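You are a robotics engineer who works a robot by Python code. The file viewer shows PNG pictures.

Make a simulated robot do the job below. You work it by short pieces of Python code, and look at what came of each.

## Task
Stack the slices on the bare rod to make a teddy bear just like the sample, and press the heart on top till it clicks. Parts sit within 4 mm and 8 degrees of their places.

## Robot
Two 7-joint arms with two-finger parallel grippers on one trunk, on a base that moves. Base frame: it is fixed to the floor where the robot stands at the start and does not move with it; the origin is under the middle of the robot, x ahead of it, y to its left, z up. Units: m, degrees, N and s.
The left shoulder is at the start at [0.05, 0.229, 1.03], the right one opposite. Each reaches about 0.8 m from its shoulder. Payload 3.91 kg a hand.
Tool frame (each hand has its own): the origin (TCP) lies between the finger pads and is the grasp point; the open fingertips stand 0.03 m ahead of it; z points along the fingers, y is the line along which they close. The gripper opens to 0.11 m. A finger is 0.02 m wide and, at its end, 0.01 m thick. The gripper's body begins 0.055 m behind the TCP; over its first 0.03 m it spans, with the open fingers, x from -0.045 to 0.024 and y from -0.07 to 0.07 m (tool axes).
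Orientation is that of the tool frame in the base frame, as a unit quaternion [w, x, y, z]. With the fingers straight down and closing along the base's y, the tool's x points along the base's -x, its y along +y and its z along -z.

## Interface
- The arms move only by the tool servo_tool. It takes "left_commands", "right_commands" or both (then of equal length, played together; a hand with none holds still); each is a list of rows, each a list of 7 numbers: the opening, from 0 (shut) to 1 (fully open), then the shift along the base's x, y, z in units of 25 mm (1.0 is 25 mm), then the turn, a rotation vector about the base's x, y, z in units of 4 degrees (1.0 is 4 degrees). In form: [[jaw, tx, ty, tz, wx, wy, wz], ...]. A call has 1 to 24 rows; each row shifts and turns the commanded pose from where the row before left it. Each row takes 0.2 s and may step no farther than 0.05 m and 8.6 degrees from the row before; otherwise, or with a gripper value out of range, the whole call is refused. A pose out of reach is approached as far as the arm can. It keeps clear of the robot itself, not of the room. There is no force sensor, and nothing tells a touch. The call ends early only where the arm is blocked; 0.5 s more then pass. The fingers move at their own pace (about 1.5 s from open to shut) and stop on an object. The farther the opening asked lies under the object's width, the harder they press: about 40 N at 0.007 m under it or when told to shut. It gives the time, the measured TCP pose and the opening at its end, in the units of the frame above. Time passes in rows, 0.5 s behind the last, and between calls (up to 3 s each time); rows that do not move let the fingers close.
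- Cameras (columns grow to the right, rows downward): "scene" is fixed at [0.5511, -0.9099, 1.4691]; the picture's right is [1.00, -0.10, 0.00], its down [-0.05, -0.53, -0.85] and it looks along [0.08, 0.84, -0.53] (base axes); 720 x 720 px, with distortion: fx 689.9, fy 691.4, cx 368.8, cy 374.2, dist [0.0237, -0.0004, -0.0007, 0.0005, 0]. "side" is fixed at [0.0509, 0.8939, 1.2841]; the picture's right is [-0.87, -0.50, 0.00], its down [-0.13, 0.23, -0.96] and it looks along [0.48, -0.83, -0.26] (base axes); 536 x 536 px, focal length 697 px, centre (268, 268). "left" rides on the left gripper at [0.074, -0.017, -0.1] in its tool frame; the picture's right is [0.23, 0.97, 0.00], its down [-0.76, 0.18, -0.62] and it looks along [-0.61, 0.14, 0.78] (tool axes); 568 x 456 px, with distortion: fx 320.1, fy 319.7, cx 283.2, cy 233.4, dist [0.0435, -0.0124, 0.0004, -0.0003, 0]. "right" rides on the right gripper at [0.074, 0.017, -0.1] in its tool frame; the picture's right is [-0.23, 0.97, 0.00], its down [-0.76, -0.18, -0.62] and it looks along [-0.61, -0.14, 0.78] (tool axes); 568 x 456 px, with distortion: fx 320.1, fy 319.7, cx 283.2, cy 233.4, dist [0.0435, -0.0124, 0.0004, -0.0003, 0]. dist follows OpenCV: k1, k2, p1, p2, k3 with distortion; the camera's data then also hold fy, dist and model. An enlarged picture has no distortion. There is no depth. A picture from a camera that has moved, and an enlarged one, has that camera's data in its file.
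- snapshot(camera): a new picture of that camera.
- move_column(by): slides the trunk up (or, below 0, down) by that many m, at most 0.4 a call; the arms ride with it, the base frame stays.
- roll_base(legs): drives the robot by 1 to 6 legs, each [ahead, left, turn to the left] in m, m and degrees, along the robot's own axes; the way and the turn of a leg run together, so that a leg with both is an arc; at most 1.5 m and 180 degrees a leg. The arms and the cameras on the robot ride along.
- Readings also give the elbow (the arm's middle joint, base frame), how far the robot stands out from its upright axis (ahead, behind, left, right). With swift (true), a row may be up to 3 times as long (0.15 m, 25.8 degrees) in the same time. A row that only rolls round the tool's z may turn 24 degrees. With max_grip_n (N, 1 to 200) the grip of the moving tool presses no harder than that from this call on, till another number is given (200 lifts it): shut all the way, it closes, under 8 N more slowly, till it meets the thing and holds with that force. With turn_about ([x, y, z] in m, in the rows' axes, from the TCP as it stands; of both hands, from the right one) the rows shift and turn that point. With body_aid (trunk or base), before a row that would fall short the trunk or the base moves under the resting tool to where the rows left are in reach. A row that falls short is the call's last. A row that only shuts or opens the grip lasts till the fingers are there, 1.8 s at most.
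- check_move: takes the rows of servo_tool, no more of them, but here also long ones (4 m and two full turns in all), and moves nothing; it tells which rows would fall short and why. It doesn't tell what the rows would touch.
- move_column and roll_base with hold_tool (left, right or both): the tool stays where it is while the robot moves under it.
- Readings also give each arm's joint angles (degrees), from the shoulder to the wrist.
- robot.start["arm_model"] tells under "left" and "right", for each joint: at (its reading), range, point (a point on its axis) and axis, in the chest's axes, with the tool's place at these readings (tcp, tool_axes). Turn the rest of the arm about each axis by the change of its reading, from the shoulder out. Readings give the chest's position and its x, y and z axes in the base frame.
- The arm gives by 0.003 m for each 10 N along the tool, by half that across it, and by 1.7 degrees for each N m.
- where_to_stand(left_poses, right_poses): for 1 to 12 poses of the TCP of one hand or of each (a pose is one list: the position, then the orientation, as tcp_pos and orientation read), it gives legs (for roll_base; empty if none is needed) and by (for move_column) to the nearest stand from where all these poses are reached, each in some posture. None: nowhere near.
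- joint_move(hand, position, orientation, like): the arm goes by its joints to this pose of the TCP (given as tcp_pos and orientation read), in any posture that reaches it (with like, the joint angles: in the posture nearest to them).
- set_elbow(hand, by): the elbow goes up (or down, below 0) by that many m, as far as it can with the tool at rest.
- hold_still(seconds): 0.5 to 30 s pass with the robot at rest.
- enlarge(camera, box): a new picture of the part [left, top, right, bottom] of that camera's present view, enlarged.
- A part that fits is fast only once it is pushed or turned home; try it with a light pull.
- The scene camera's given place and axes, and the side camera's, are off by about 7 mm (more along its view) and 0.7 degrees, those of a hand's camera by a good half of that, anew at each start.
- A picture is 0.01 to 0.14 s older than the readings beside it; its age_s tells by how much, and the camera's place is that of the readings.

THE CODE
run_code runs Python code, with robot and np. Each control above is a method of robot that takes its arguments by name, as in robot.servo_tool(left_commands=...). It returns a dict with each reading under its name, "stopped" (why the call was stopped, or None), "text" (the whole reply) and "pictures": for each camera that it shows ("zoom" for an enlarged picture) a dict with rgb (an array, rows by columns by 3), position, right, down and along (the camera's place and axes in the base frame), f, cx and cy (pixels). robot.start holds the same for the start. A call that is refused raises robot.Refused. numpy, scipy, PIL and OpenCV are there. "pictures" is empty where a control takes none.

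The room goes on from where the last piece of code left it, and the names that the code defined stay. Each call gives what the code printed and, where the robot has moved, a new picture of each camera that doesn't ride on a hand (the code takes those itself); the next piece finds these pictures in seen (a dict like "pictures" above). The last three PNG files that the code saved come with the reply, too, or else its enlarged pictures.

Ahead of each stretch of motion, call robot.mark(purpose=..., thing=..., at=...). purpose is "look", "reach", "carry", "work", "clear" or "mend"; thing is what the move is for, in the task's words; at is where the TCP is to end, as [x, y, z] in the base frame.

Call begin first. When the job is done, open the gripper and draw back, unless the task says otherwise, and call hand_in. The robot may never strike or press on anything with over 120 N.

Request:
begin()

```text
The code runs in /workdir/runs/start0.
clock: 0.0
left_tcp_pos: [0.5168, 0.0833, 1.0983]
left_orientation: [0.001, 0.0, 1.0, 0.0]
left_gripper_width: 0.1101
left_joint angles: [113.8, 12.7, -79.5, 57.9, -77.4, 115.0, -129.8]
left_elbow: [0.3286, 0.2781, 1.1568]
right_tcp_pos: [0.3167, -0.2707, 1.1211]
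right_orientation: [0.0, 0.0, 1.0, 0.002]
right_gripper_width: 0.1101
right_joint angles: [-6.8, 131.0, 41.8, 108.3, -40.4, 100.7, -138.3]
right_elbow: [0.0902, -0.4531, 1.2407]
trunk travel left (down, up): [-0.25, 0.253]
robot x, y, heading: [-0.0024, -0.0036, 0.1]
stands out: [0.565, 0.295, 0.347, 0.529]
chest position: [-0.0001, 0.001, 1.0297]
chest axes: [[1.0, 0.0, 0.0], [0.0, 1.0, 0.0], [0.0, 0.0, 1.0]]
at 0 s; pictures: scene, side
```

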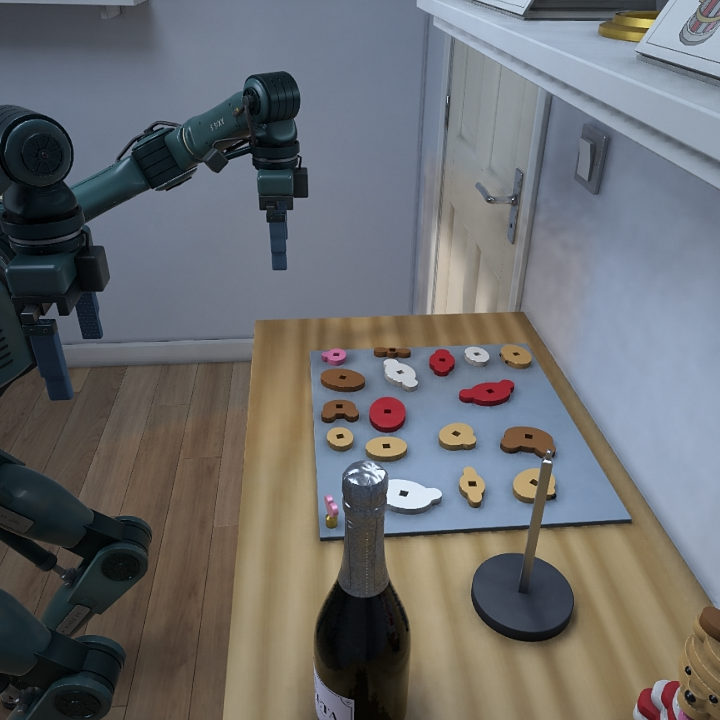

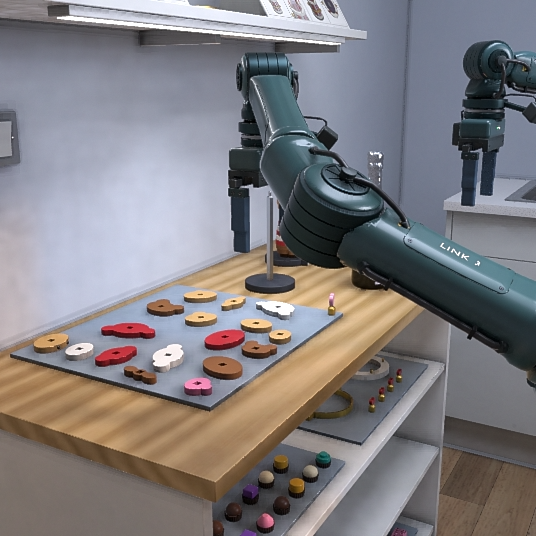

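```python
import os, json
from PIL import Image
print(os.getcwd())
print(robot.start.keys())
def save(p,name):
    Image.fromarray(p['rgb']).save(name)
for k,v in robot.start.items():
    if k not in('pictures',): print(k, v)
for k,v in robot.start['pictures'].items():
    print(k,{a:b for a,b in v.items() if a!='rgb'})
r=robot.snapshot(camera='left'); pl=r['pictures']['left']; save(pl,'l0.png')
print({a:b for a,b in pl.items() if a!='rgb'})
r=robot.snapshot(camera='right'); pr=r['pictures']['right']; save(pr,'r0.png')
r=robot.enlarge(camera='scene',box=[300,300,640,640]); z=r['pictures']['zoom']; save(z,'z0.png')
print({a:b for a,b in z.items() if a!='rgb'}, z['rgb'].shape)
```

```text
/workdir/runs/start0
dict_keys(['stopped', 'text', 'clock', 'left_tcp_pos', 'left_orientation', 'left_gripper_width', 'left_joint angles', 'left_elbow', 'right_tcp_pos', 'right_orientation', 'right_gripper_width', 'right_joint angles', 'right_elbow', 'trunk travel left (down, up)', 'robot x, y, heading', 'stands out', 'chest position', 'chest axes', 'pictures', 'arm_model'])
stopped None
text clock: 0.0
left_tcp_pos: [0.5168, 0.0833, 1.0983]
left_orientation: [0.001, 0.0, 1.0, 0.0]
left_gripper_width: 0.1101
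left_joint angles: [113.8, 12.7, -79.5, 57.9, -77.4, 115.0, -129.8]
left_elbow: [0.3286, 0.2781, 1.1568]
right_tcp_pos: [0.3167, -0.2707, 1.1211]
right_orientation: [0.0, 0.0, 1.0, 0.002]
right_gripper_width: 0.1101
right_joint angles: [-6.8, 131.0, 41.8, 108.3, -40.4, 100.7, -138.3]
right_elbow: [0.0902, -0.4531, 1.2407]
trunk travel left (down, up): [-0.25, 0.253]
robot x, y, heading: [-0.0024, -0.0036, 0.1]
stands out: [0.565, 0.295, 0.347, 0.529]
chest position: [-0.0001, 0.001, 1.0297]
chest axes: [[1.0, 0.0, 0.0], [0.0, 1.0, 0.0], [0.0, 0.0, 1.0]]
clock 0.0
left_tcp_pos [0.5168, 0.0833, 1.0983]
left_orientation [0.001, 0.0, 1.0, 0.0]
left_gripper_width 0.1101
left_joint angles [113.8, 12.7, -79.5, 57.9, -77.4, 115.0, -129.8]
left_elbow [0.3286, 0.2781, 1.1568]
right_tcp_pos [0.3167, -0.2707, 1.1211]
right_orientation [0.0, 0.0, 1.0, 0.002]
right_gripper_width 0.1101
right_joint angles [-6.8, 131.0, 41.8, 108.3, -40.4, 100.7, -138.3]
right_elbow [0.0902, -0.4531, 1.2407]
trunk travel left (down, up) [-0.25, 0.253]
robot x, y, heading [-0.0024, -0.0036, 0.1]
stands out [0.565, 0.295, 0.347, 0.529]
chest position [-0.0001, 0.001, 1.0297]
chest axes [[1.0, 0.0, 0.0], [0.0, 1.0, 0.0], [0.0, 0.0, 1.0]]
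arm_model {'left': {'at': [113.77, 12.68, -79.54, 57.91, -77.37, 115.01, -129.79], 'range': [[-66.0, 170.0], [-23.0, 147.0], [-147.0, 147.0], [2.0, 144.0], [-164.0, 164.0], [-115.0, 115.0], [-172.0, 172.0]], 'point': [[0.05, 0.1646, 0.0], [0.05, 0.229, 0.0], [0.133, 0.2494, 0.0366], [0.3293, 0.2779, 0.127], [0.3987, 0.2249, 0.1716], [0.517, 0.0829, 0.2579], [0.517, 0.0829, 0.2029]], 'axis': [[0.0, -1.0, 0.0], [-0.403, 0.0, 0.9152], [-0.8929, -0.2195, -0.3932], [0.4328, -0.1771, -0.8839], [-0.5797, 0.6963, -0.4233], [0.7683, 0.64, 0.0006], [-0.0009, 0.0001, 1.0]], 'slides': [False, False, False, False, False, False, False], 'tcp': [0.5172, 0.0829, 0.0679], 'tool_axes': [[-1.0, 0.0, -0.0009], [0.0, 1.0, -0.0001], [0.0009, -0.0001, -1.0]]}, 'right': {'at': [-6.75, 130.98, 41.82, 108.34, -40.41, 100.67, -138.34], 'range': [[-66.0, 170.0], [-23.0, 147.0], [-147.0, 147.0], [2.0, 144.0], [-164.0, 164.0], [-115.0, 115.0], [-172.0, 172.0]], 'point': [[0.05, -0.1646, 0.0], [0.05, -0.229, 0.0], [0.0572, -0.2992, 0.0606], [0.0899, -0.4543, 0.2101], [0.1669, -0.4032, 0.243], [0.3167, -0.2701, 0.281], [0.3168, -0.27, 0.226]], 'axis': [[0.0, -1.0, 0.0], [-0.9931, 0.0, 0.1175], [0.0771, -0.7549, 0.6512], [-0.596, 0.4887, 0.6371], [0.7345, 0.6525, 0.1865], [-0.6642, 0.7475, 0.0004], [0.0007, 0.0011, -1.0]], 'slides': [False, False, False, False, False, False, False], 'tcp': [0.3168, -0.2699, 0.091], 'tool_axes': [[-1.0, 0.0006, -0.0007], [0.0006, 1.0, 0.0011], [0.0007, 0.0011, -1.0]]}}
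scene {'position': array([ 0.5511, -0.9099,  1.4691]), 'right': array([ 0.9953, -0.0972,  0.    ]), 'down': array([-0.0518, -0.5308, -0.8459]), 'along': array([ 0.0822,  0.8419, -0.5334]), 'f': 689.9, 'cx': 368.8, 'cy': 374.2, 'fy': 691.4, 'dist': array([ 0.0237, -0.0004, -0.0007,  0.0005,  0.    ]), 'model': 'radial', 'age_s': 0.078}
right {'position': array([ 0.2436, -0.2526,  1.2212]), 'right': array([2.274e-01, 9.738e-01, 6.000e-04]), 'down': array([ 0.7617, -0.1783,  0.6229]), 'along': array([ 0.6067, -0.1412, -0.7823]), 'f': 320.1, 'cx': 283.2, 'cy': 233.4, 'fy': 319.7, 'dist': array([ 0.0435, -0.0124,  0.0004, -0.0003,  0.    ]), 'model': 'radial', 'age_s': 0.091}
left {'position': array([0.4415, 0.0669, 1.1991]), 'right': array([-0.2257,  0.9742,  0.    ]), 'down': array([0.7623, 0.1767, 0.6226]), 'along': array([ 0.6065,  0.1405, -0.7825]), 'f': 320.1, 'cx': 283.2, 'cy': 233.4, 'fy': 319.7, 'dist': array([ 0.0435, -0.0124,  0.0004, -0.0003,  0.    ]), 'model': 'radial', 'age_s': 0.095}
side {'position': array([0.0509, 0.8939, 1.2841]), 'right': array([-0.8651, -0.5016,  0.    ]), 'down': array([-0.1324,  0.2283, -0.9646]), 'along': array([ 0.4839, -0.8344, -0.2639]), 'f': 697.4, 'cx': 268.0, 'cy': 268.0, 'age_s': 0.09}
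{'position': array([0.4415, 0.0669, 1.1991]), 'right': array([-0.2257,  0.9742,  0.    ]), 'down': array([0.7623, 0.1767, 0.6226]), 'along': array([ 0.6065,  0.1405, -0.7825]), 'f': 320.1, 'cx': 283.2, 'cy': 233.4, 'fy': 319.7, 'dist': array([ 0.0435, -0.0124,  0.0004, -0.0003,  0.    ]), 'model': 'radial', 'age_s': 0.095}
{'position': array([ 0.5511, -0.9099,  1.4691]), 'right': array([ 0.9953, -0.0972,  0.    ]), 'down': array([-0.0518, -0.5308, -0.8459]), 'along': array([ 0.0822,  0.8419, -0.5334]), 'f': 1466.2, 'cx': 146.2, 'cy': 157.4, 'age_s': 0.078} (720, 720, 3)
at 0 s; pictures: l0.png, r0.png, z0.png
```

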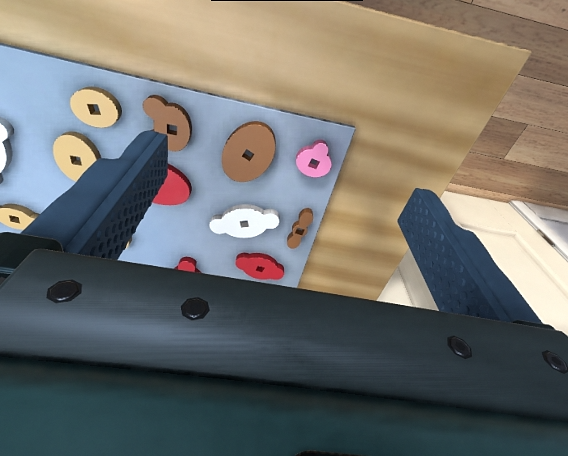

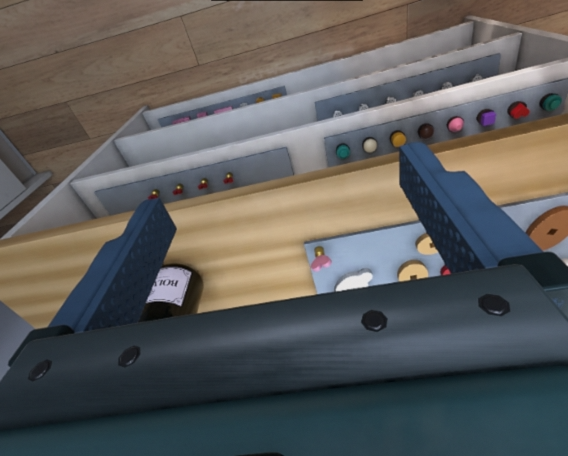

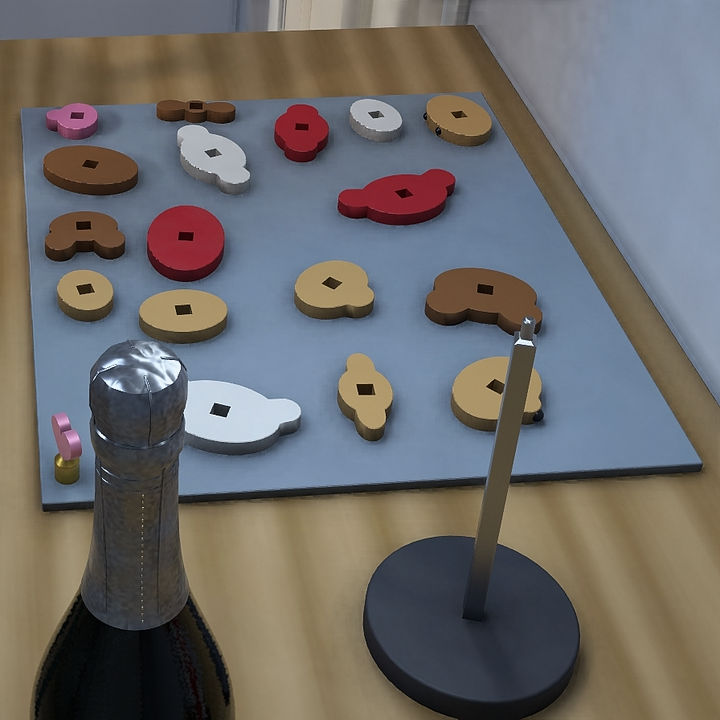

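```python
r=robot.enlarge(camera='scene',box=[590,590,720,720]); z=r['pictures']['zoom']; save(z,'z1.png')
r=robot.enlarge(camera='side',box=[220,160,380,320]); z=r['pictures']['zoom']; save(z,'z2.png')
r=robot.enlarge(camera='side',box=[0,190,350,540-4]); z=r['pictures']['zoom']; save(z,'z3.png')
```

```text
at 0 s; pictures: z1.png, z2.png, z3.png
```

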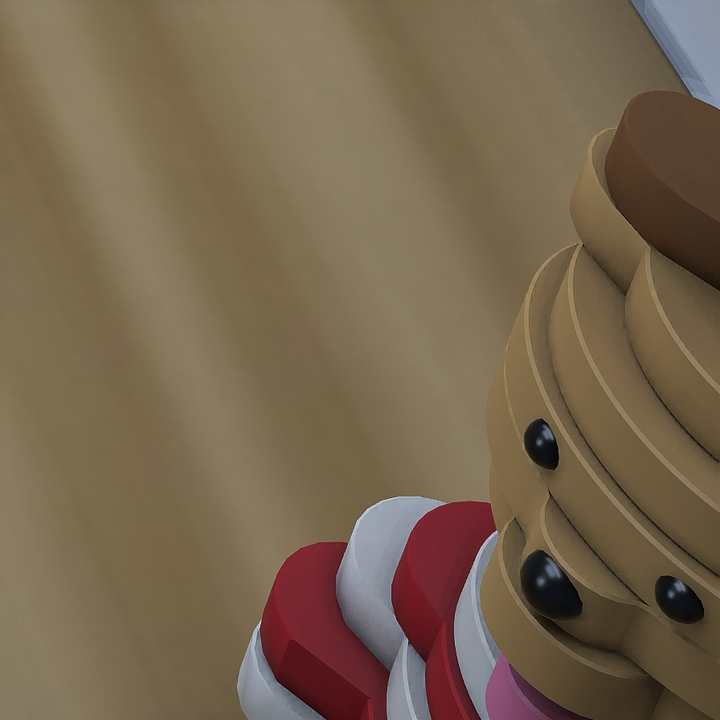

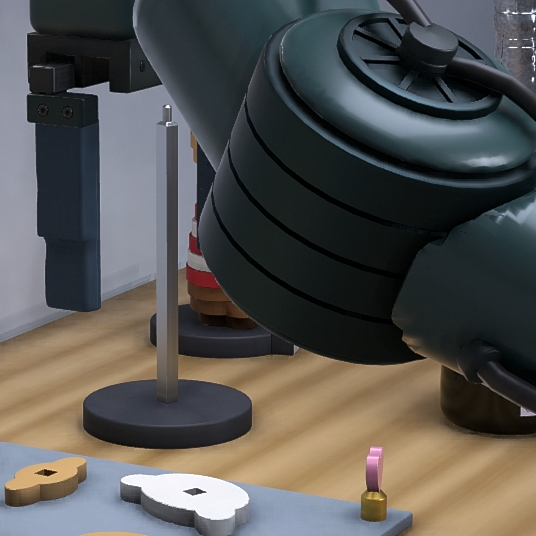

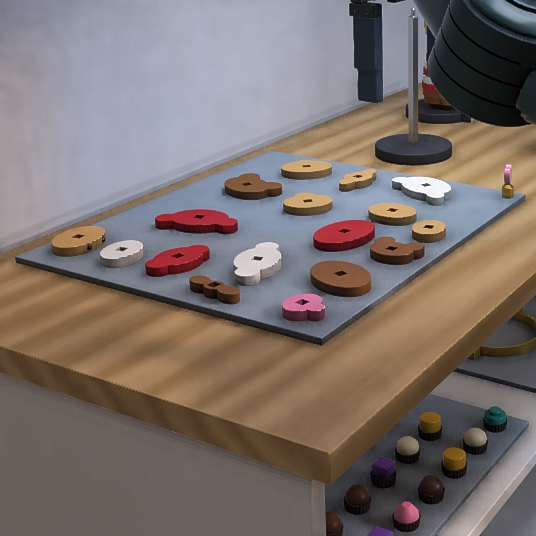

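```python
import cv2
from scipy.spatial.transform import Rotation as Rot
def camK(p):
    return np.array([[p['f'],0,p['cx']],[0,p.get('fy',p['f']),p['cy']],[0,0,1.]])
def camD(p): return np.array(p.get('dist',np.zeros(5)),float)
def camR(p): return np.array([p['right'],p['down'],p['along']],float)
def ray(p,uv):
    uv=np.array(uv,float).reshape(-1,1,2)
    n=cv2.undistortPoints(uv,camK(p),camD(p)).reshape(-1,2)
    d=np.c_[n,np.ones(len(n))]@camR(p)
    d/=np.linalg.norm(d,axis=1)[:,None]
    return d[0] if len(d)==1 else d
def proj(p,X):
    X=np.array(X,float).reshape(-1,3)
    c=(X-p['position'])@camR(p).T
    uv,_=cv2.projectPoints(c,np.zeros(3),np.zeros(3),camK(p),camD(p))
    uv=uv.reshape(-1,2)
    return uv[0] if len(uv)==1 else uv
def onz(p,uv,z):
    d=np.atleast_2d(ray(p,uv)); t=(z-p['position'][2])/d[:,2]
    X=p['position']+d*t[:,None]
    return X[0] if len(X)==1 else X
def tri(*obs):
    A=np.zeros((3,3));b=np.zeros(3)
    for p,uv in obs:
        d=ray(p,uv);M=np.eye(3)-np.outer(d,d);A+=M;b+=M@p['position']
    X=np.linalg.solve(A,b)
    return X,[np.round(proj(p,X)-uv,1) for p,uv in obs]
np.set_printoptions(precision=4,suppress=True,linewidth=160)
S=robot.start['pictures']['scene'];D=robot.start['pictures']['side']
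print('mat near-left',tri((S,(311,350)),(D,(210,407)),(pl,(355,127))))
print('mat far-left',tri((S,(528,345)),(D,(10,355))))
print('mat near-right',tri((S,(320,537)),(D,(343,313)),(pr,(304,242))))
print('rod top',tri((S,(549,451)),(D,(270,192))))
print('rod base',tri((S,(524,591)),(D,(270,279))))
print('heart base',tri((S,(331.5,526)),(D,(331.5,314)),(pr,(319,250))))
print('table corner',tri((S,(255,321)),(D,(216,484)),(pl,(530,49))))
print('bottle top',tri((S,(365,470)),(D,(376,152))))
print('sample base', onz(D,(287,257),0.87))
print('shelf', tri((S,(418,0)),(D,(60,15))))
```

```text
mat near-left (array([0.5541, 0.1752, 0.843 ]), [array([ 1.1, -1.5]), array([3.6, 2.6]), array([-0.6,  2.7])])
mat far-left (array([0.9583, 0.1743, 0.8342]), [array([ 2.1, -2.9]), array([2.7, 3. ])])
mat near-right (array([ 0.5594, -0.2903,  0.8434]), [array([ 6.9, -1.2]), array([4.6, 0.1]), array([ 1.9, -0.8])])
rod top (array([ 0.7852, -0.3894,  1.0436]), [array([ 4.1, -4.5]), array([2. , 1.9])])
rod base (array([ 0.7847, -0.3946,  0.8482]), [array([ 5.8, -4.9]), array([3.2, 2.1])])
heart base (array([ 0.576 , -0.2715,  0.8447]), [array([ 7.8, -2.7]), array([ 4.2, -0.1]), array([ 0.7, -2.5])])
table corner (array([0.4477, 0.3156, 0.8344]), [array([ 1.2, -1.8]), array([5.2, 3.1]), array([-2.4,  3.7])])
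bottle top (array([ 0.5926, -0.504 ,  1.1296]), [array([ 6.2, -4.3]), array([2.4, 1.2])])
sample base [ 0.8209 -0.5243  0.87  ]
shelf (array([0.7352, 0.2295, 1.3735]), [array([ 0. , 11.7]), array([ -1.4, -12.8])])
at 0 s; pictures: none, as the robot has not moved
```

```python
import time
def zoom(cam,box):
    return robot.enlarge(camera=cam,box=[int(b) for b in box])['pictures']['zoom']
def mosaic(cam,box,step):
    # returns a pinhole picture dict covering box
    tiles=[]
    W=720 if cam=='scene' else 536
    for y in range(box[1],box[3],step-10):
        for x in range(box[0],box[2],step-10):
            x0=min(x,W-step);y0=min(y,W-step)
            tiles.append(zoom(cam,[x0,y0,x0+step,y0+step]))
    return tiles
t=time.time()
TS=mosaic('scene',[300,330,640,650],120)
print(len(TS),time.time()-t)
for z in TS[:5]: print(z['f'],z['cx'],z['cy'],z['rgb'].shape,z['along'])
TD=mosaic('side',[0,180,350,420],90)
print(len(TD),time.time()-t)
for z in TD[:3]: print(z['f'],z['cx'],z['cy'],z['rgb'].shape,z['along'])
def stitch(T):
    f=T[0]['f']
    x0=min(-z['cx']*f/z['f'] for z in T);y0=min(-z['cy']*f/z['f'] for z in T)
    x1=max((z['rgb'].shape[1]-z['cx'])*f/z['f'] for z in T);y1=max((z['rgb'].shape[0]-z['cy'])*f/z['f'] for z in T)
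    W=int(x1-x0);H=int(y1-y0)
    acc=np.zeros((H,W,3),np.float32);w=np.zeros((H,W),np.float32)
    for z in T:
        s=f/z['f']
        M=np.array([[s,0,-z['cx']*s-x0],[0,s,-z['cy']*s-y0]])
        h,ww=z['rgb'].shape[:2]
        m=np.minimum.outer(np.minimum(np.arange(h),np.arange(h)[::-1]),np.minimum(np.arange(ww),np.arange(ww)[::-1])).clip(0,30).astype(np.float32)+1e-3
        mm=cv2.warpAffine(m,M,(W,H));acc+=cv2.warpAffine(z['rgb'].astype(np.float32),M,(W,H),borderMode=cv2.BORDER_REPLICATE)*mm[...,None];w+=mm
    p={k:T[0][k] for k in('position','right','down','along')}
    p.update(f=f,cx=-x0,cy=-y0,rgb=(acc/np.maximum(w,1e-6)[...,None]).clip(0,255).astype(np.uint8))
    return p
MS=stitch(TS);MD=stitch(TD)
print(MS['rgb'].shape,MD['rgb'].shape)
save(MS,'MS.png');save(MD,'MD.png')
def rect(p,z,xr,yr,res):
    # top view: up = +x, left = +y
    xs=np.arange(xr[1],xr[0],-res);ys=np.arange(yr[1],yr[0],-res)
    X,Y=np.meshgrid(xs,ys,indexing='ij')
    P=np.stack([X,Y,np.full_like(X,z)],-1).reshape(-1,3)
    c=(P-p['position'])@camR(p).T
    x=c[:,0]/c[:,2];y=c[:,1]/c[:,2]
    k1,k2,p1,p2,k3=camD(p);r2=x*x+y*y;g=1+k1*r2+k2*r2*r2
    xd=x*g+2*p1*x*y+p2*(r2+2*x*x);yd=y*g+p1*(r2+2*y*y)+2*p2*x*y
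    u=(xd*p['f']+p['cx']).reshape(X.shape).astype(np.float32);v=(yd*p.get('fy',p['f'])+p['cy']).reshape(X.shape).astype(np.float32)
    return cv2.remap(p['rgb'],u,v,cv2.INTER_CUBIC)
Image.fromarray(rect(MS,0.852,(0.53,0.99),(-0.32,0.2),0.0004)).save('topS.png')
```

```text
12 11.061683654785156
4140.1 412.9 265.3 (720, 720, 3) [ 0.0822  0.8419 -0.5334]
4148.7 -247.9 265.2 (720, 720, 3) [ 0.0822  0.8419 -0.5334]
4154.5 -907.6 265.0 (720, 720, 3) [ 0.0822  0.8419 -0.5334]
4160.2 -1386.6 264.9 (720, 720, 3) [ 0.0822  0.8419 -0.5334]
4140.1 412.9 -392.7 (720, 720, 3) [ 0.0822  0.8419 -0.5334]
15 18.127219676971436
4153.5 1596.1 524.1 (536, 536, 3) [ 0.4839 -0.8344 -0.2639]
4153.5 1119.6 524.1 (536, 536, 3) [ 0.4839 -0.8344 -0.2639]
4153.5 643.2 524.1 (536, 536, 3) [ 0.4839 -0.8344 -0.2639]
(2033, 2509, 3) (1488, 2441, 3)
at 0 s; pictures: topS.png
```

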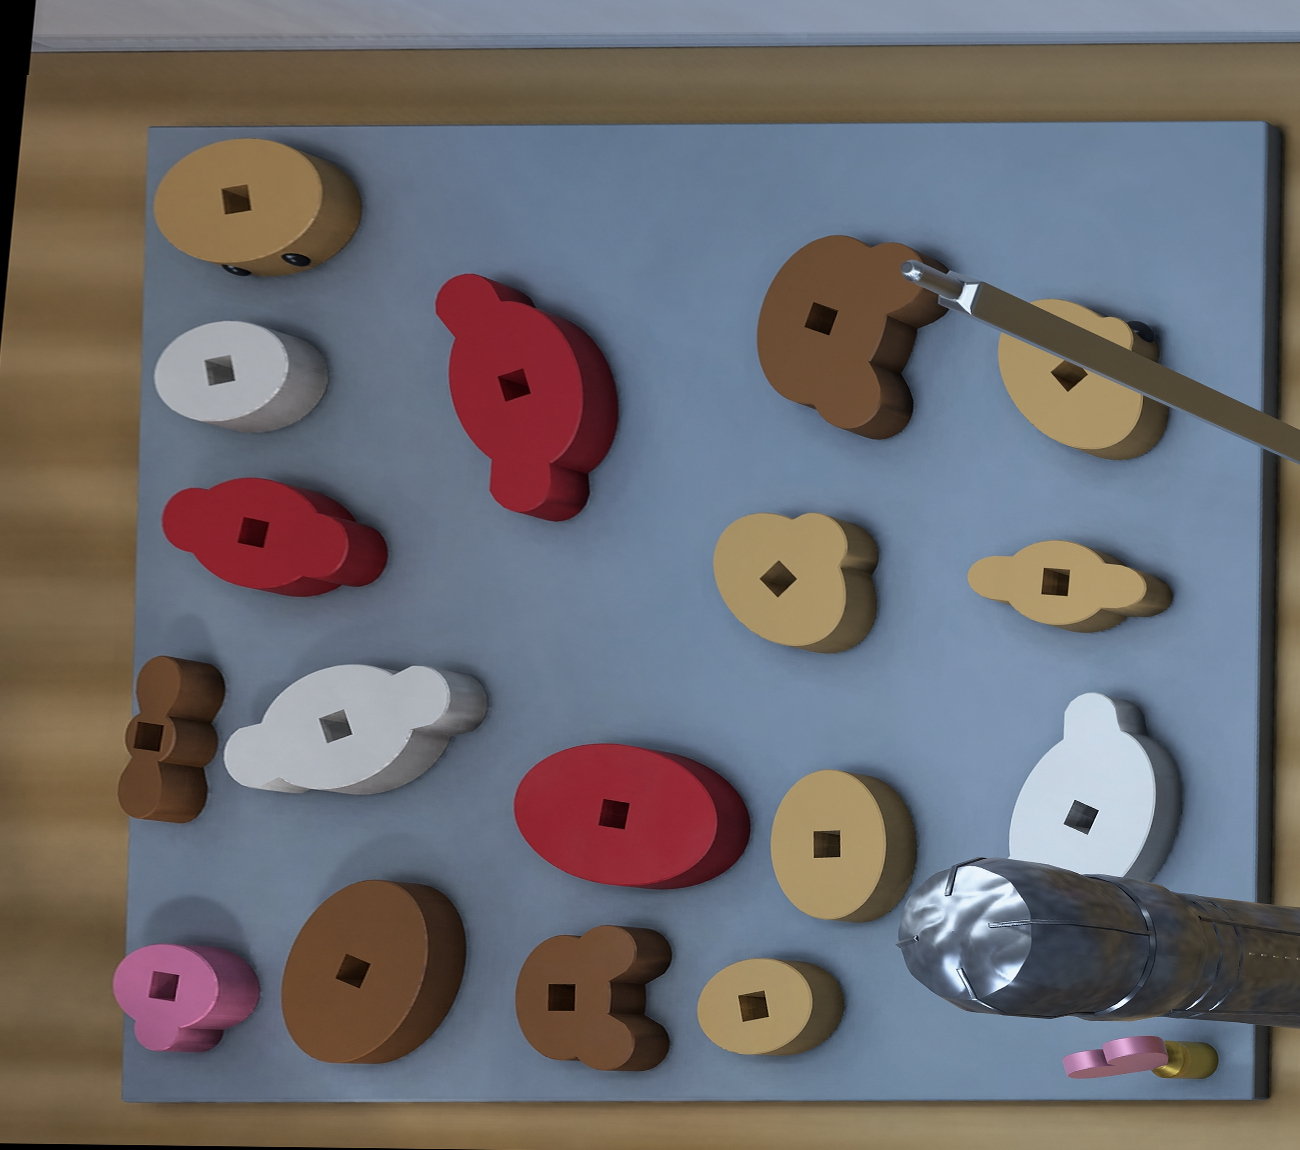

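View /workdir/runs/start0/MS.png

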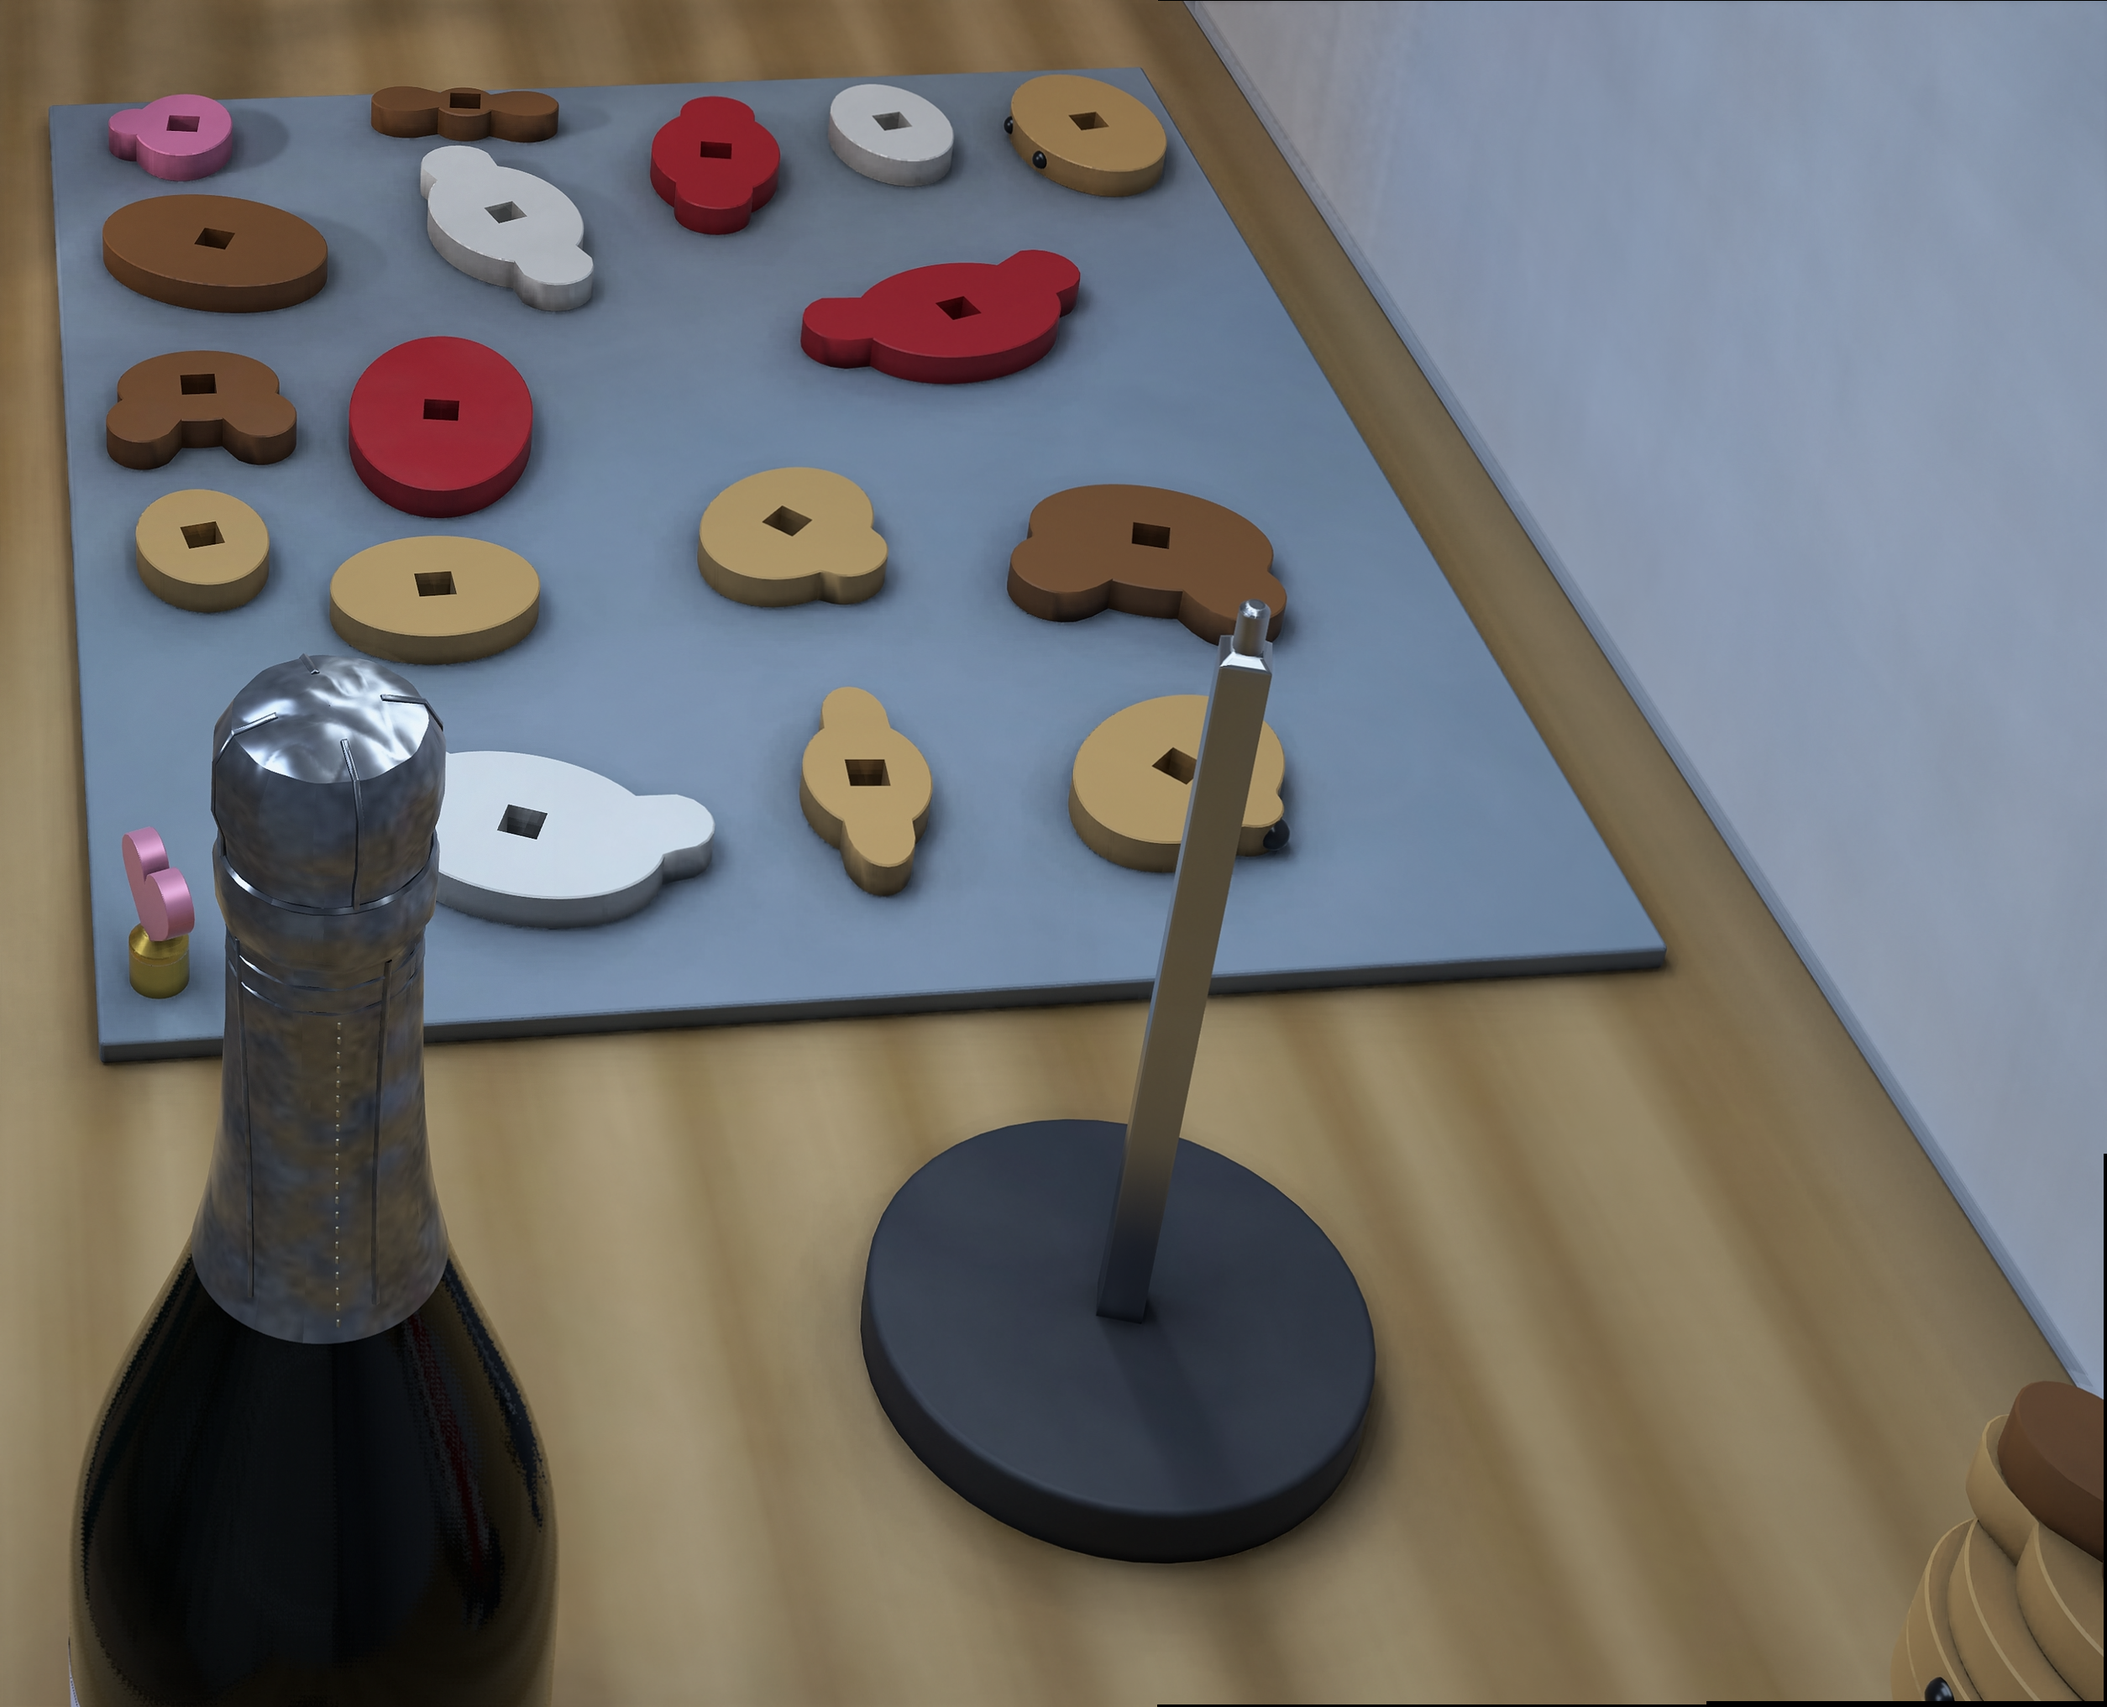

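View /workdir/runs/start0/MD.png

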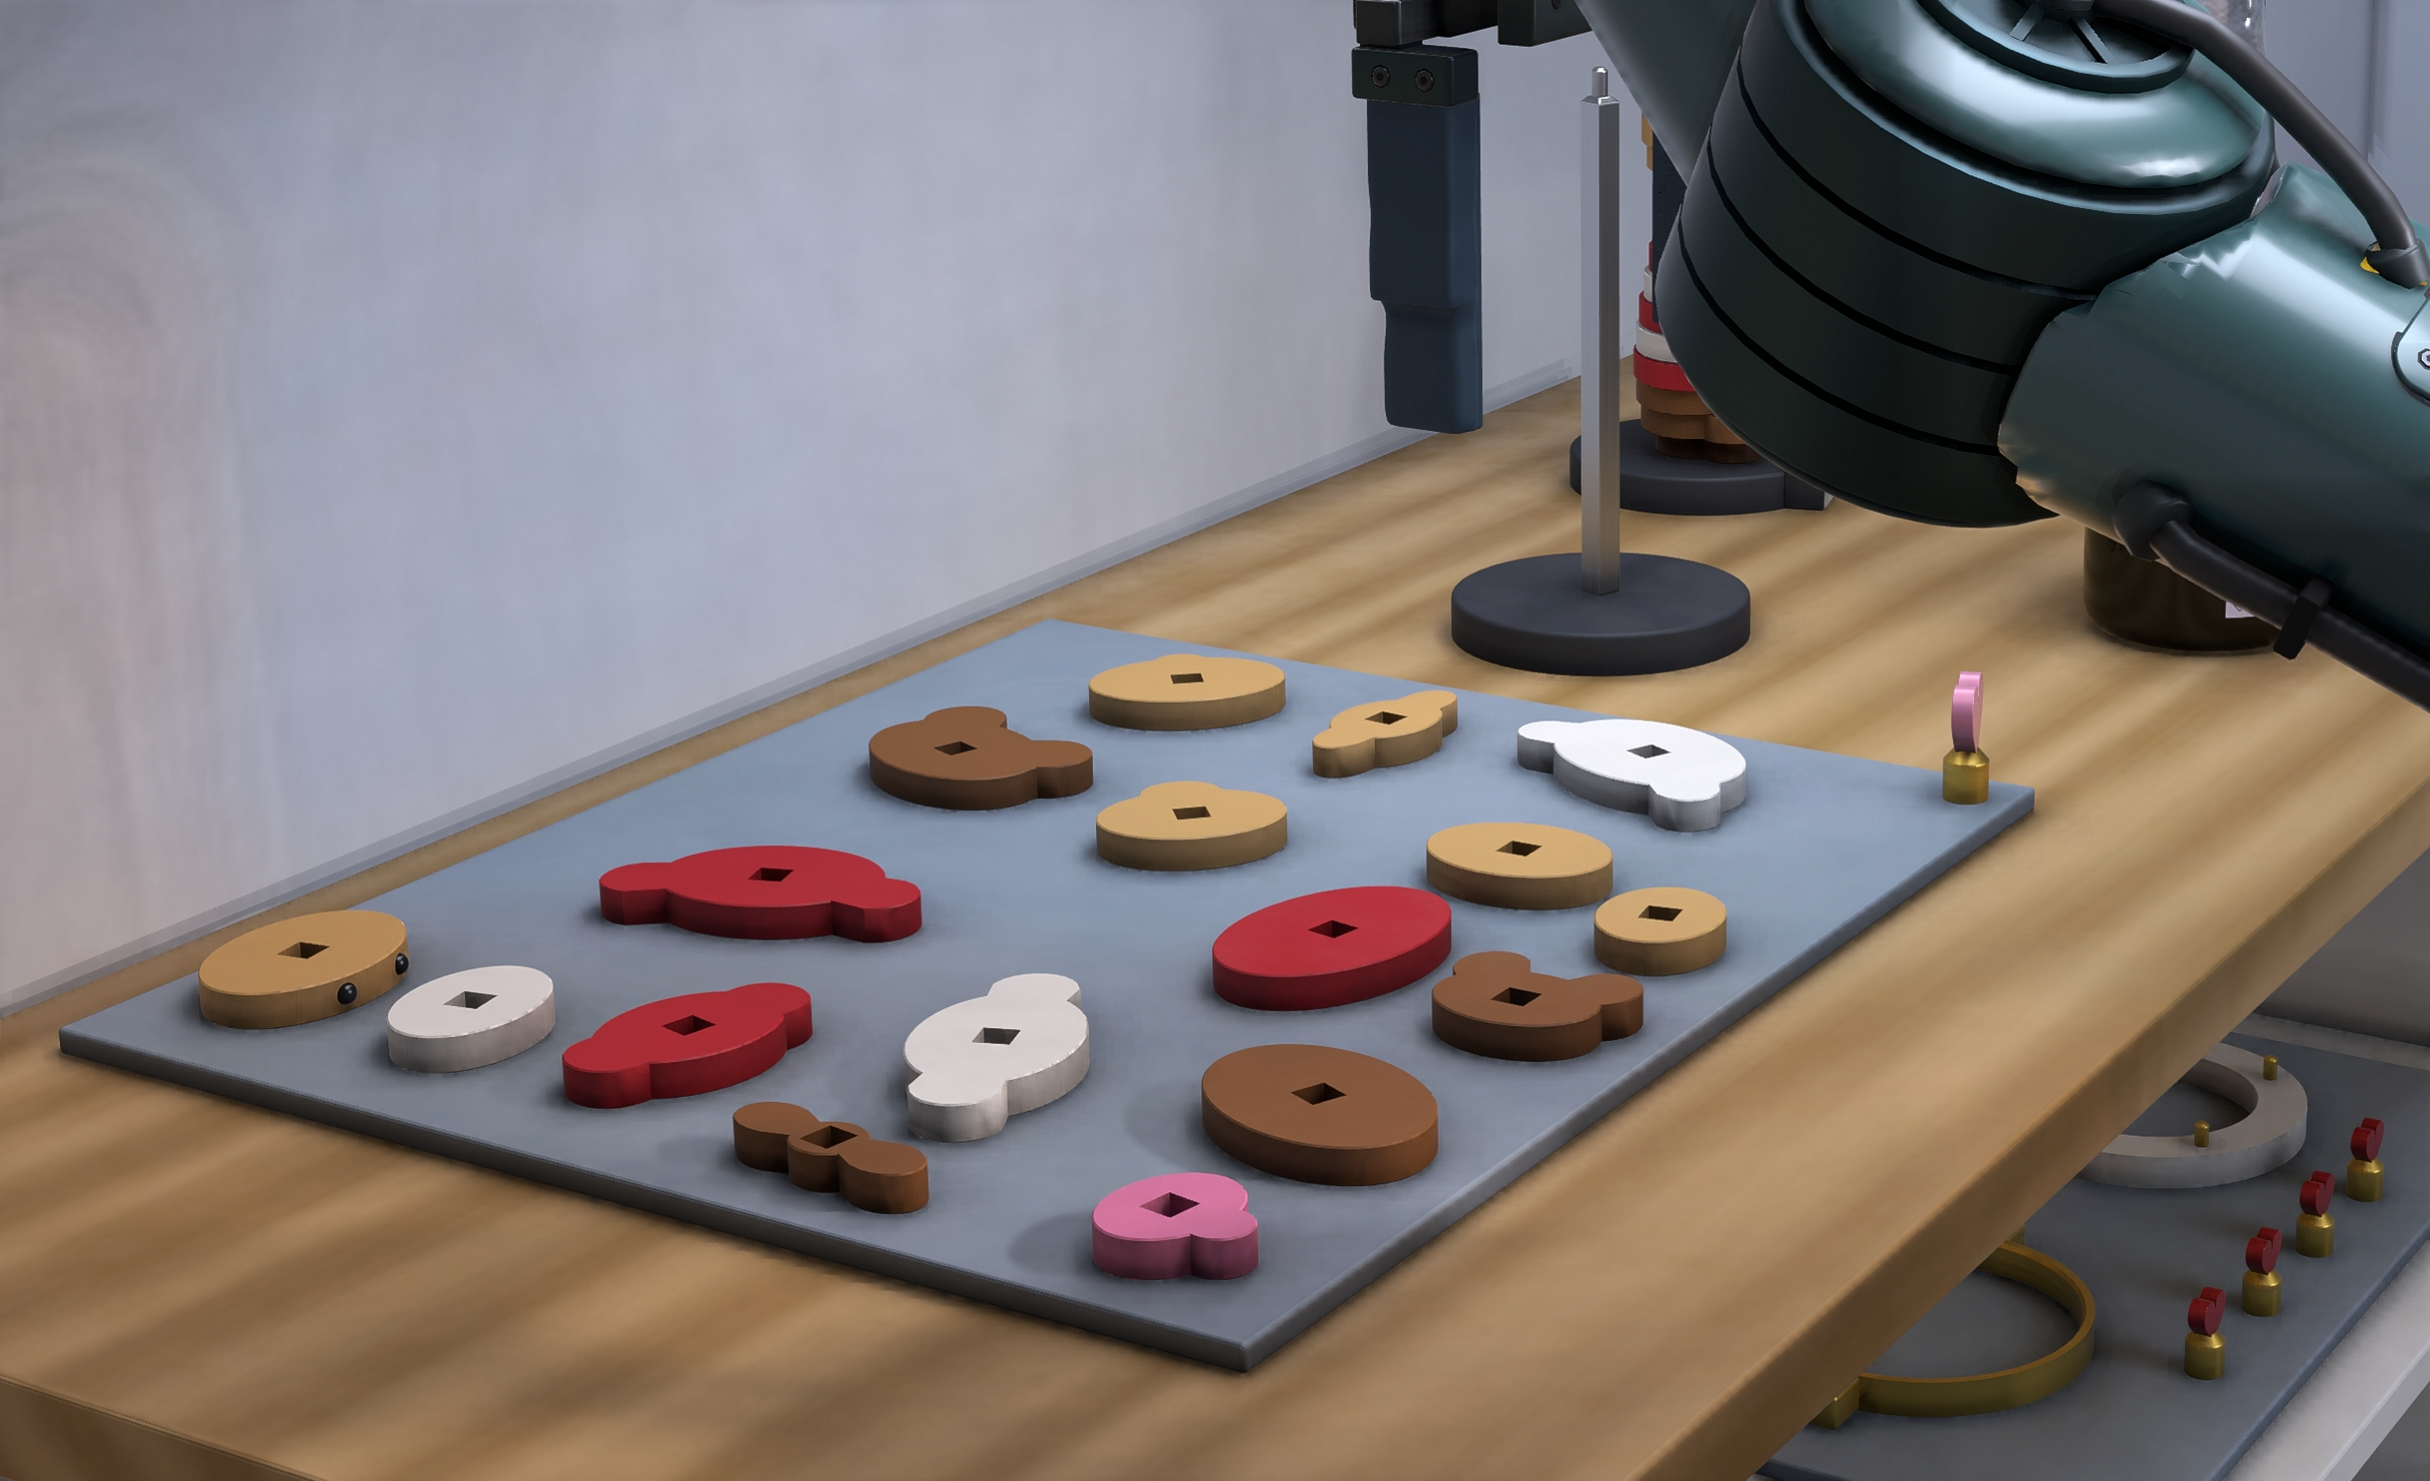

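```python
za=zoom('side',[0,0,400,400]);save(za,'za.png')
zb=zoom('scene',[400,0,720,320]);save(zb,'zb.png')
zc=zoom('scene',[0,380,340,720]);save(zc,'zc.png')
```

```text
at 0 s; pictures: za.png, zb.png, zc.png
```

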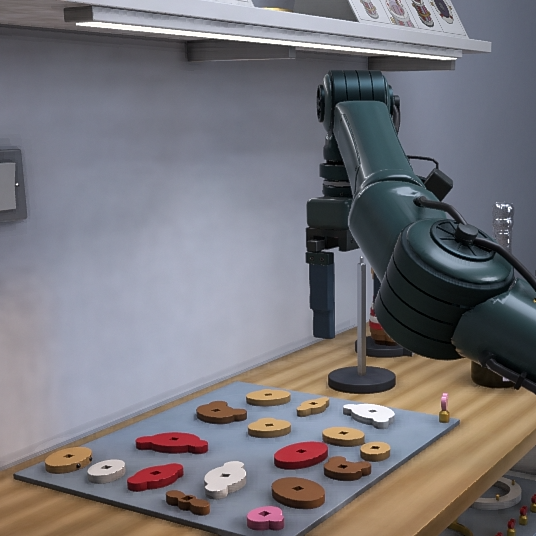

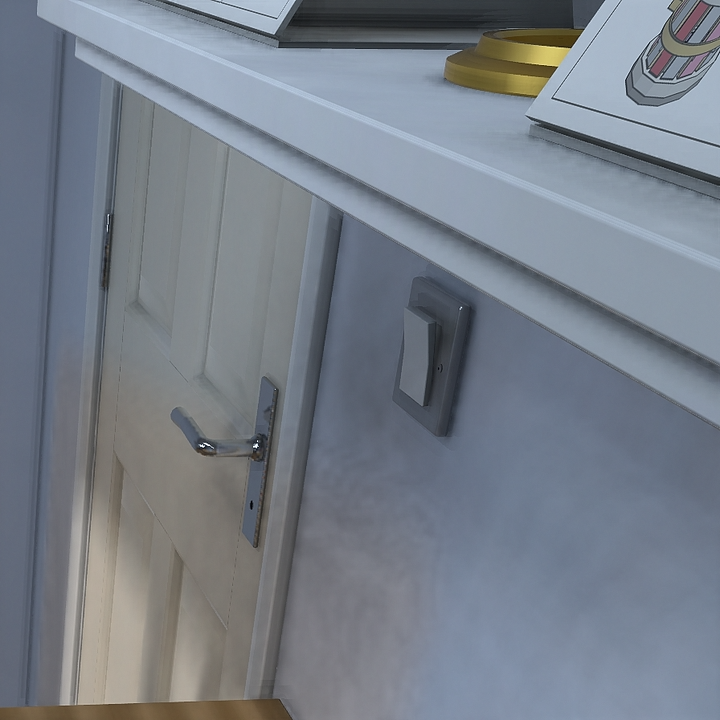

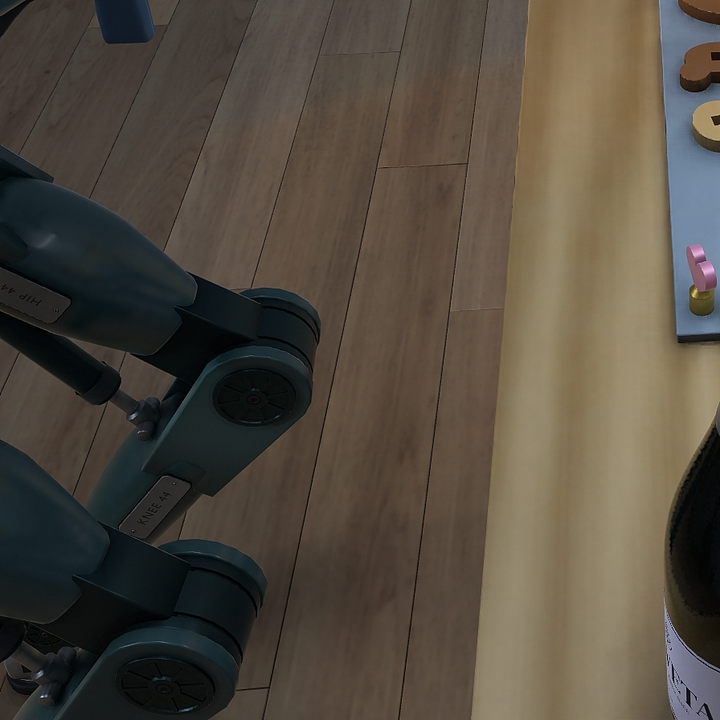

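```python
from scipy.optimize import least_squares, minimize
from scipy.ndimage import map_coordinates, gaussian_filter
names=['pink','bears','redsh','whel','eyes','brel','wharm','redarm','feetS','redel','tanS','tanel','snout','feetL','whbig','tears','nose']
cS=np.array([(186,125),(473,102),(728,152),(907,123),(1107,123),(218,242),(514,215),(975,313),(201,390),(448,416),(206,544),(443,593),(800,529),(1170,544),(531,835),(882,785),(1196,778)])*2509/2143
cD=np.array([(1175,1210),(832,1141),(692,1030),(472,1005),(304,954),(1324,1099),(1000,1041),(774,878),(1523,1001),(1339,933),(1668,917),(1525,852),(1196,817),(959,751),(1656,755),(1392,721),(1192,681)],float)
yaw0=dict(pink=-5,bears=-5,redsh=-10,whel=5,eyes=5,brel=-20,wharm=18,redarm=18,feetS=0,redel=-8,tanS=8,tanel=2,snout=-45,feetL=-14,whbig=-25,tears=-3,nose=-50)
def gray(p,s=0.8):
    k='_g%s'%s
    if k not in p:
        g=p['rgb'].astype(np.float32)
        p[k]=np.stack([gaussian_filter(g[...,i],s) for i in range(3)],-1)
    return p[k]
def samp(img,uv):
    uv=np.asarray(uv);sh=uv.shape[:-1];u=uv.reshape(-1,2)
    return np.stack([map_coordinates(img[...,i],[u[:,1],u[:,0]],order=1,mode='nearest') for i in range(3)],-1).reshape(*sh,3)
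def edge_search(p,uv,n,rng,s=0.8):
    # along normals n, find strongest colour step
    t=np.arange(-rng,rng+.01,0.25)
    pts=uv[:,None,:]+t[None,:,None]*n[:,None,:]
    v=samp(gray(p,s),pts)
    g=np.linalg.norm(v[:,4:]-v[:,:-4],axis=-1);tt=t[2:-2]
    i=g.argmax(1).clip(1,len(tt)-2);r=np.arange(len(i))
    a,b,c=g[r,i-1],g[r,i],g[r,i+1]
    off=tt[i]+0.25*np.clip(0.5*(a-c)/(a-2*b+c-1e-9),-1,1)
    return uv+off[:,None]*n,b
def sq(x,y,yaw,s,z,t):
    c,sn=np.cos(yaw),np.sin(yaw);out=[]
    for k in range(4):
        a=yaw+k*np.pi/2;n=np.array([np.cos(a),np.sin(a)]);e=np.array([-n[1],n[0]])
        P=np.array([x,y])+n*s/2+np.outer(t,e)*s/2
        out.append(np.c_[P,np.full(len(t),z)])
    return out
def fit_hole(p,x,y,yaw,s,z,rngs=(6,4,2.5,2),fixs=False):
    q=np.array([x,y,yaw,s]);t=np.linspace(-.75,.75,14)
    for rng in rngs:
        E=[]
        for k,P in enumerate(sq(*q,z,t)):
            uv=proj(p,P);d=uv[-1]-uv[0];d/=np.linalg.norm(d);n=np.tile([-d[1],d[0]],(len(t),1))
            e,g=edge_search(p,uv,n,rng);E.append(onz(p,e,z)[:,:2])
        def res(v):
            return np.concatenate([((E[k]-v[:2])@[np.cos(v[2]+k*np.pi/2),np.sin(v[2]+k*np.pi/2)]-(s if fixs else v[3])/2)*1e3 for k in range(4)])
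        r=least_squares(res,q,loss='soft_l1',f_scale=0.08,x_scale=[1e-3,1e-3,.1,1e-3]);q=r.x
    return q,np.median(abs(r.fun))
HS={};HD={}
for n,a,b in zip(names,cS,cD):
    X=onz(MS,a,0.852);q,e=fit_hole(MS,X[0],X[1],np.radians(yaw0[n]),0.0105,0.852);HS[n]=q
    X=onz(MD,b,0.852);q2,e2=fit_hole(MD,X[0],X[1],q[2],0.0105,0.852,rngs=(4,3,2,2));HD[n]=q2
    print(n,q[:2],round(np.degrees(q[2]),1),round(q[3]*1e3,2),round(e,3),'|',q2[:2],round(np.degrees(q2[2]),1),round(q2[3]*1e3,2),round(e2,3))
ZL=zoom('left',[60,60,380,300]);save(ZL,'ZL.png');print(ZL['rgb'].shape,ZL['f'])
ZF1=zoom('scene',[220,170,340,290]);save(ZF1,'ZF1.png')
ZF2=zoom('scene',[0,280,130,410]);save(ZF2,'ZF2.png')
```

```text
pink [0.5956 0.1344] -9.7 10.7 0.071 | [0.6123 0.1325] -8.6 10.58 0.057
bears [0.6955 0.1406] -7.6 10.6 0.033 | [0.7121 0.1428] -8.1 10.56 0.057
redsh [0.7771 0.0986] -12.1 10.56 0.049 | [0.7946 0.1038] -11.2 10.54 0.069
whel [0.842  0.1121] 10.9 10.53 0.059 | [0.8598 0.1202] 11.6 10.52 0.071
eyes [0.9103 0.1055] 8.9 10.51 0.059 | [0.9289 0.1164] 10.4 10.5 0.082
brel [0.6017 0.0589] -23.4 10.7 0.065 | [0.619  0.0565] -21.9 10.56 0.066
wharm [0.6996 0.0658] 19.5 10.62 0.034 | [0.7168 0.0675] 21.0 10.62 0.056
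redarm [ 0.8361 -0.0057] 17.4 10.53 0.057 | [0.8547 0.0006] 18.6 10.45 0.073
feetS [ 0.5912 -0.0246] -0.6 10.65 0.058 | [ 0.6091 -0.028 ] 0.4 10.49 0.064
redel [ 0.6645 -0.0456] -10.0 10.64 0.065 | [ 0.6825 -0.0462] -9.3 10.47 0.086
tanS [ 0.5877 -0.1013] 10.6 10.68 0.049 | [ 0.6063 -0.1053] 11.5 10.49 0.061
tanel [ 0.6525 -0.1307] 1.4 10.66 0.057 | [ 0.6712 -0.1326] 2.8 10.43 0.082
snout [ 0.7586 -0.1112] -46.1 10.67 0.036 | [ 0.7774 -0.109 ] -44.4 10.47 0.109
feetL [ 0.8626 -0.1284] -19.5 10.56 0.048 | [ 0.8823 -0.1226] -17.9 10.44 0.089
whbig [ 0.6633 -0.2323] -24.5 10.67 0.051 | [ 0.6827 -0.2345] -23.1 10.43 0.111
tears [ 0.7574 -0.2222] -4.7 10.59 0.042 | [ 0.777  -0.2211] -3.1 10.39 0.133
nose [ 0.8407 -0.2275] -48.5 10.45 0.043 | [ 0.8609 -0.2237] -47.8 10.47 0.117
(453, 568, 3) 576.5
at 0 s; pictures: ZL.png, ZF1.png, ZF2.png
```

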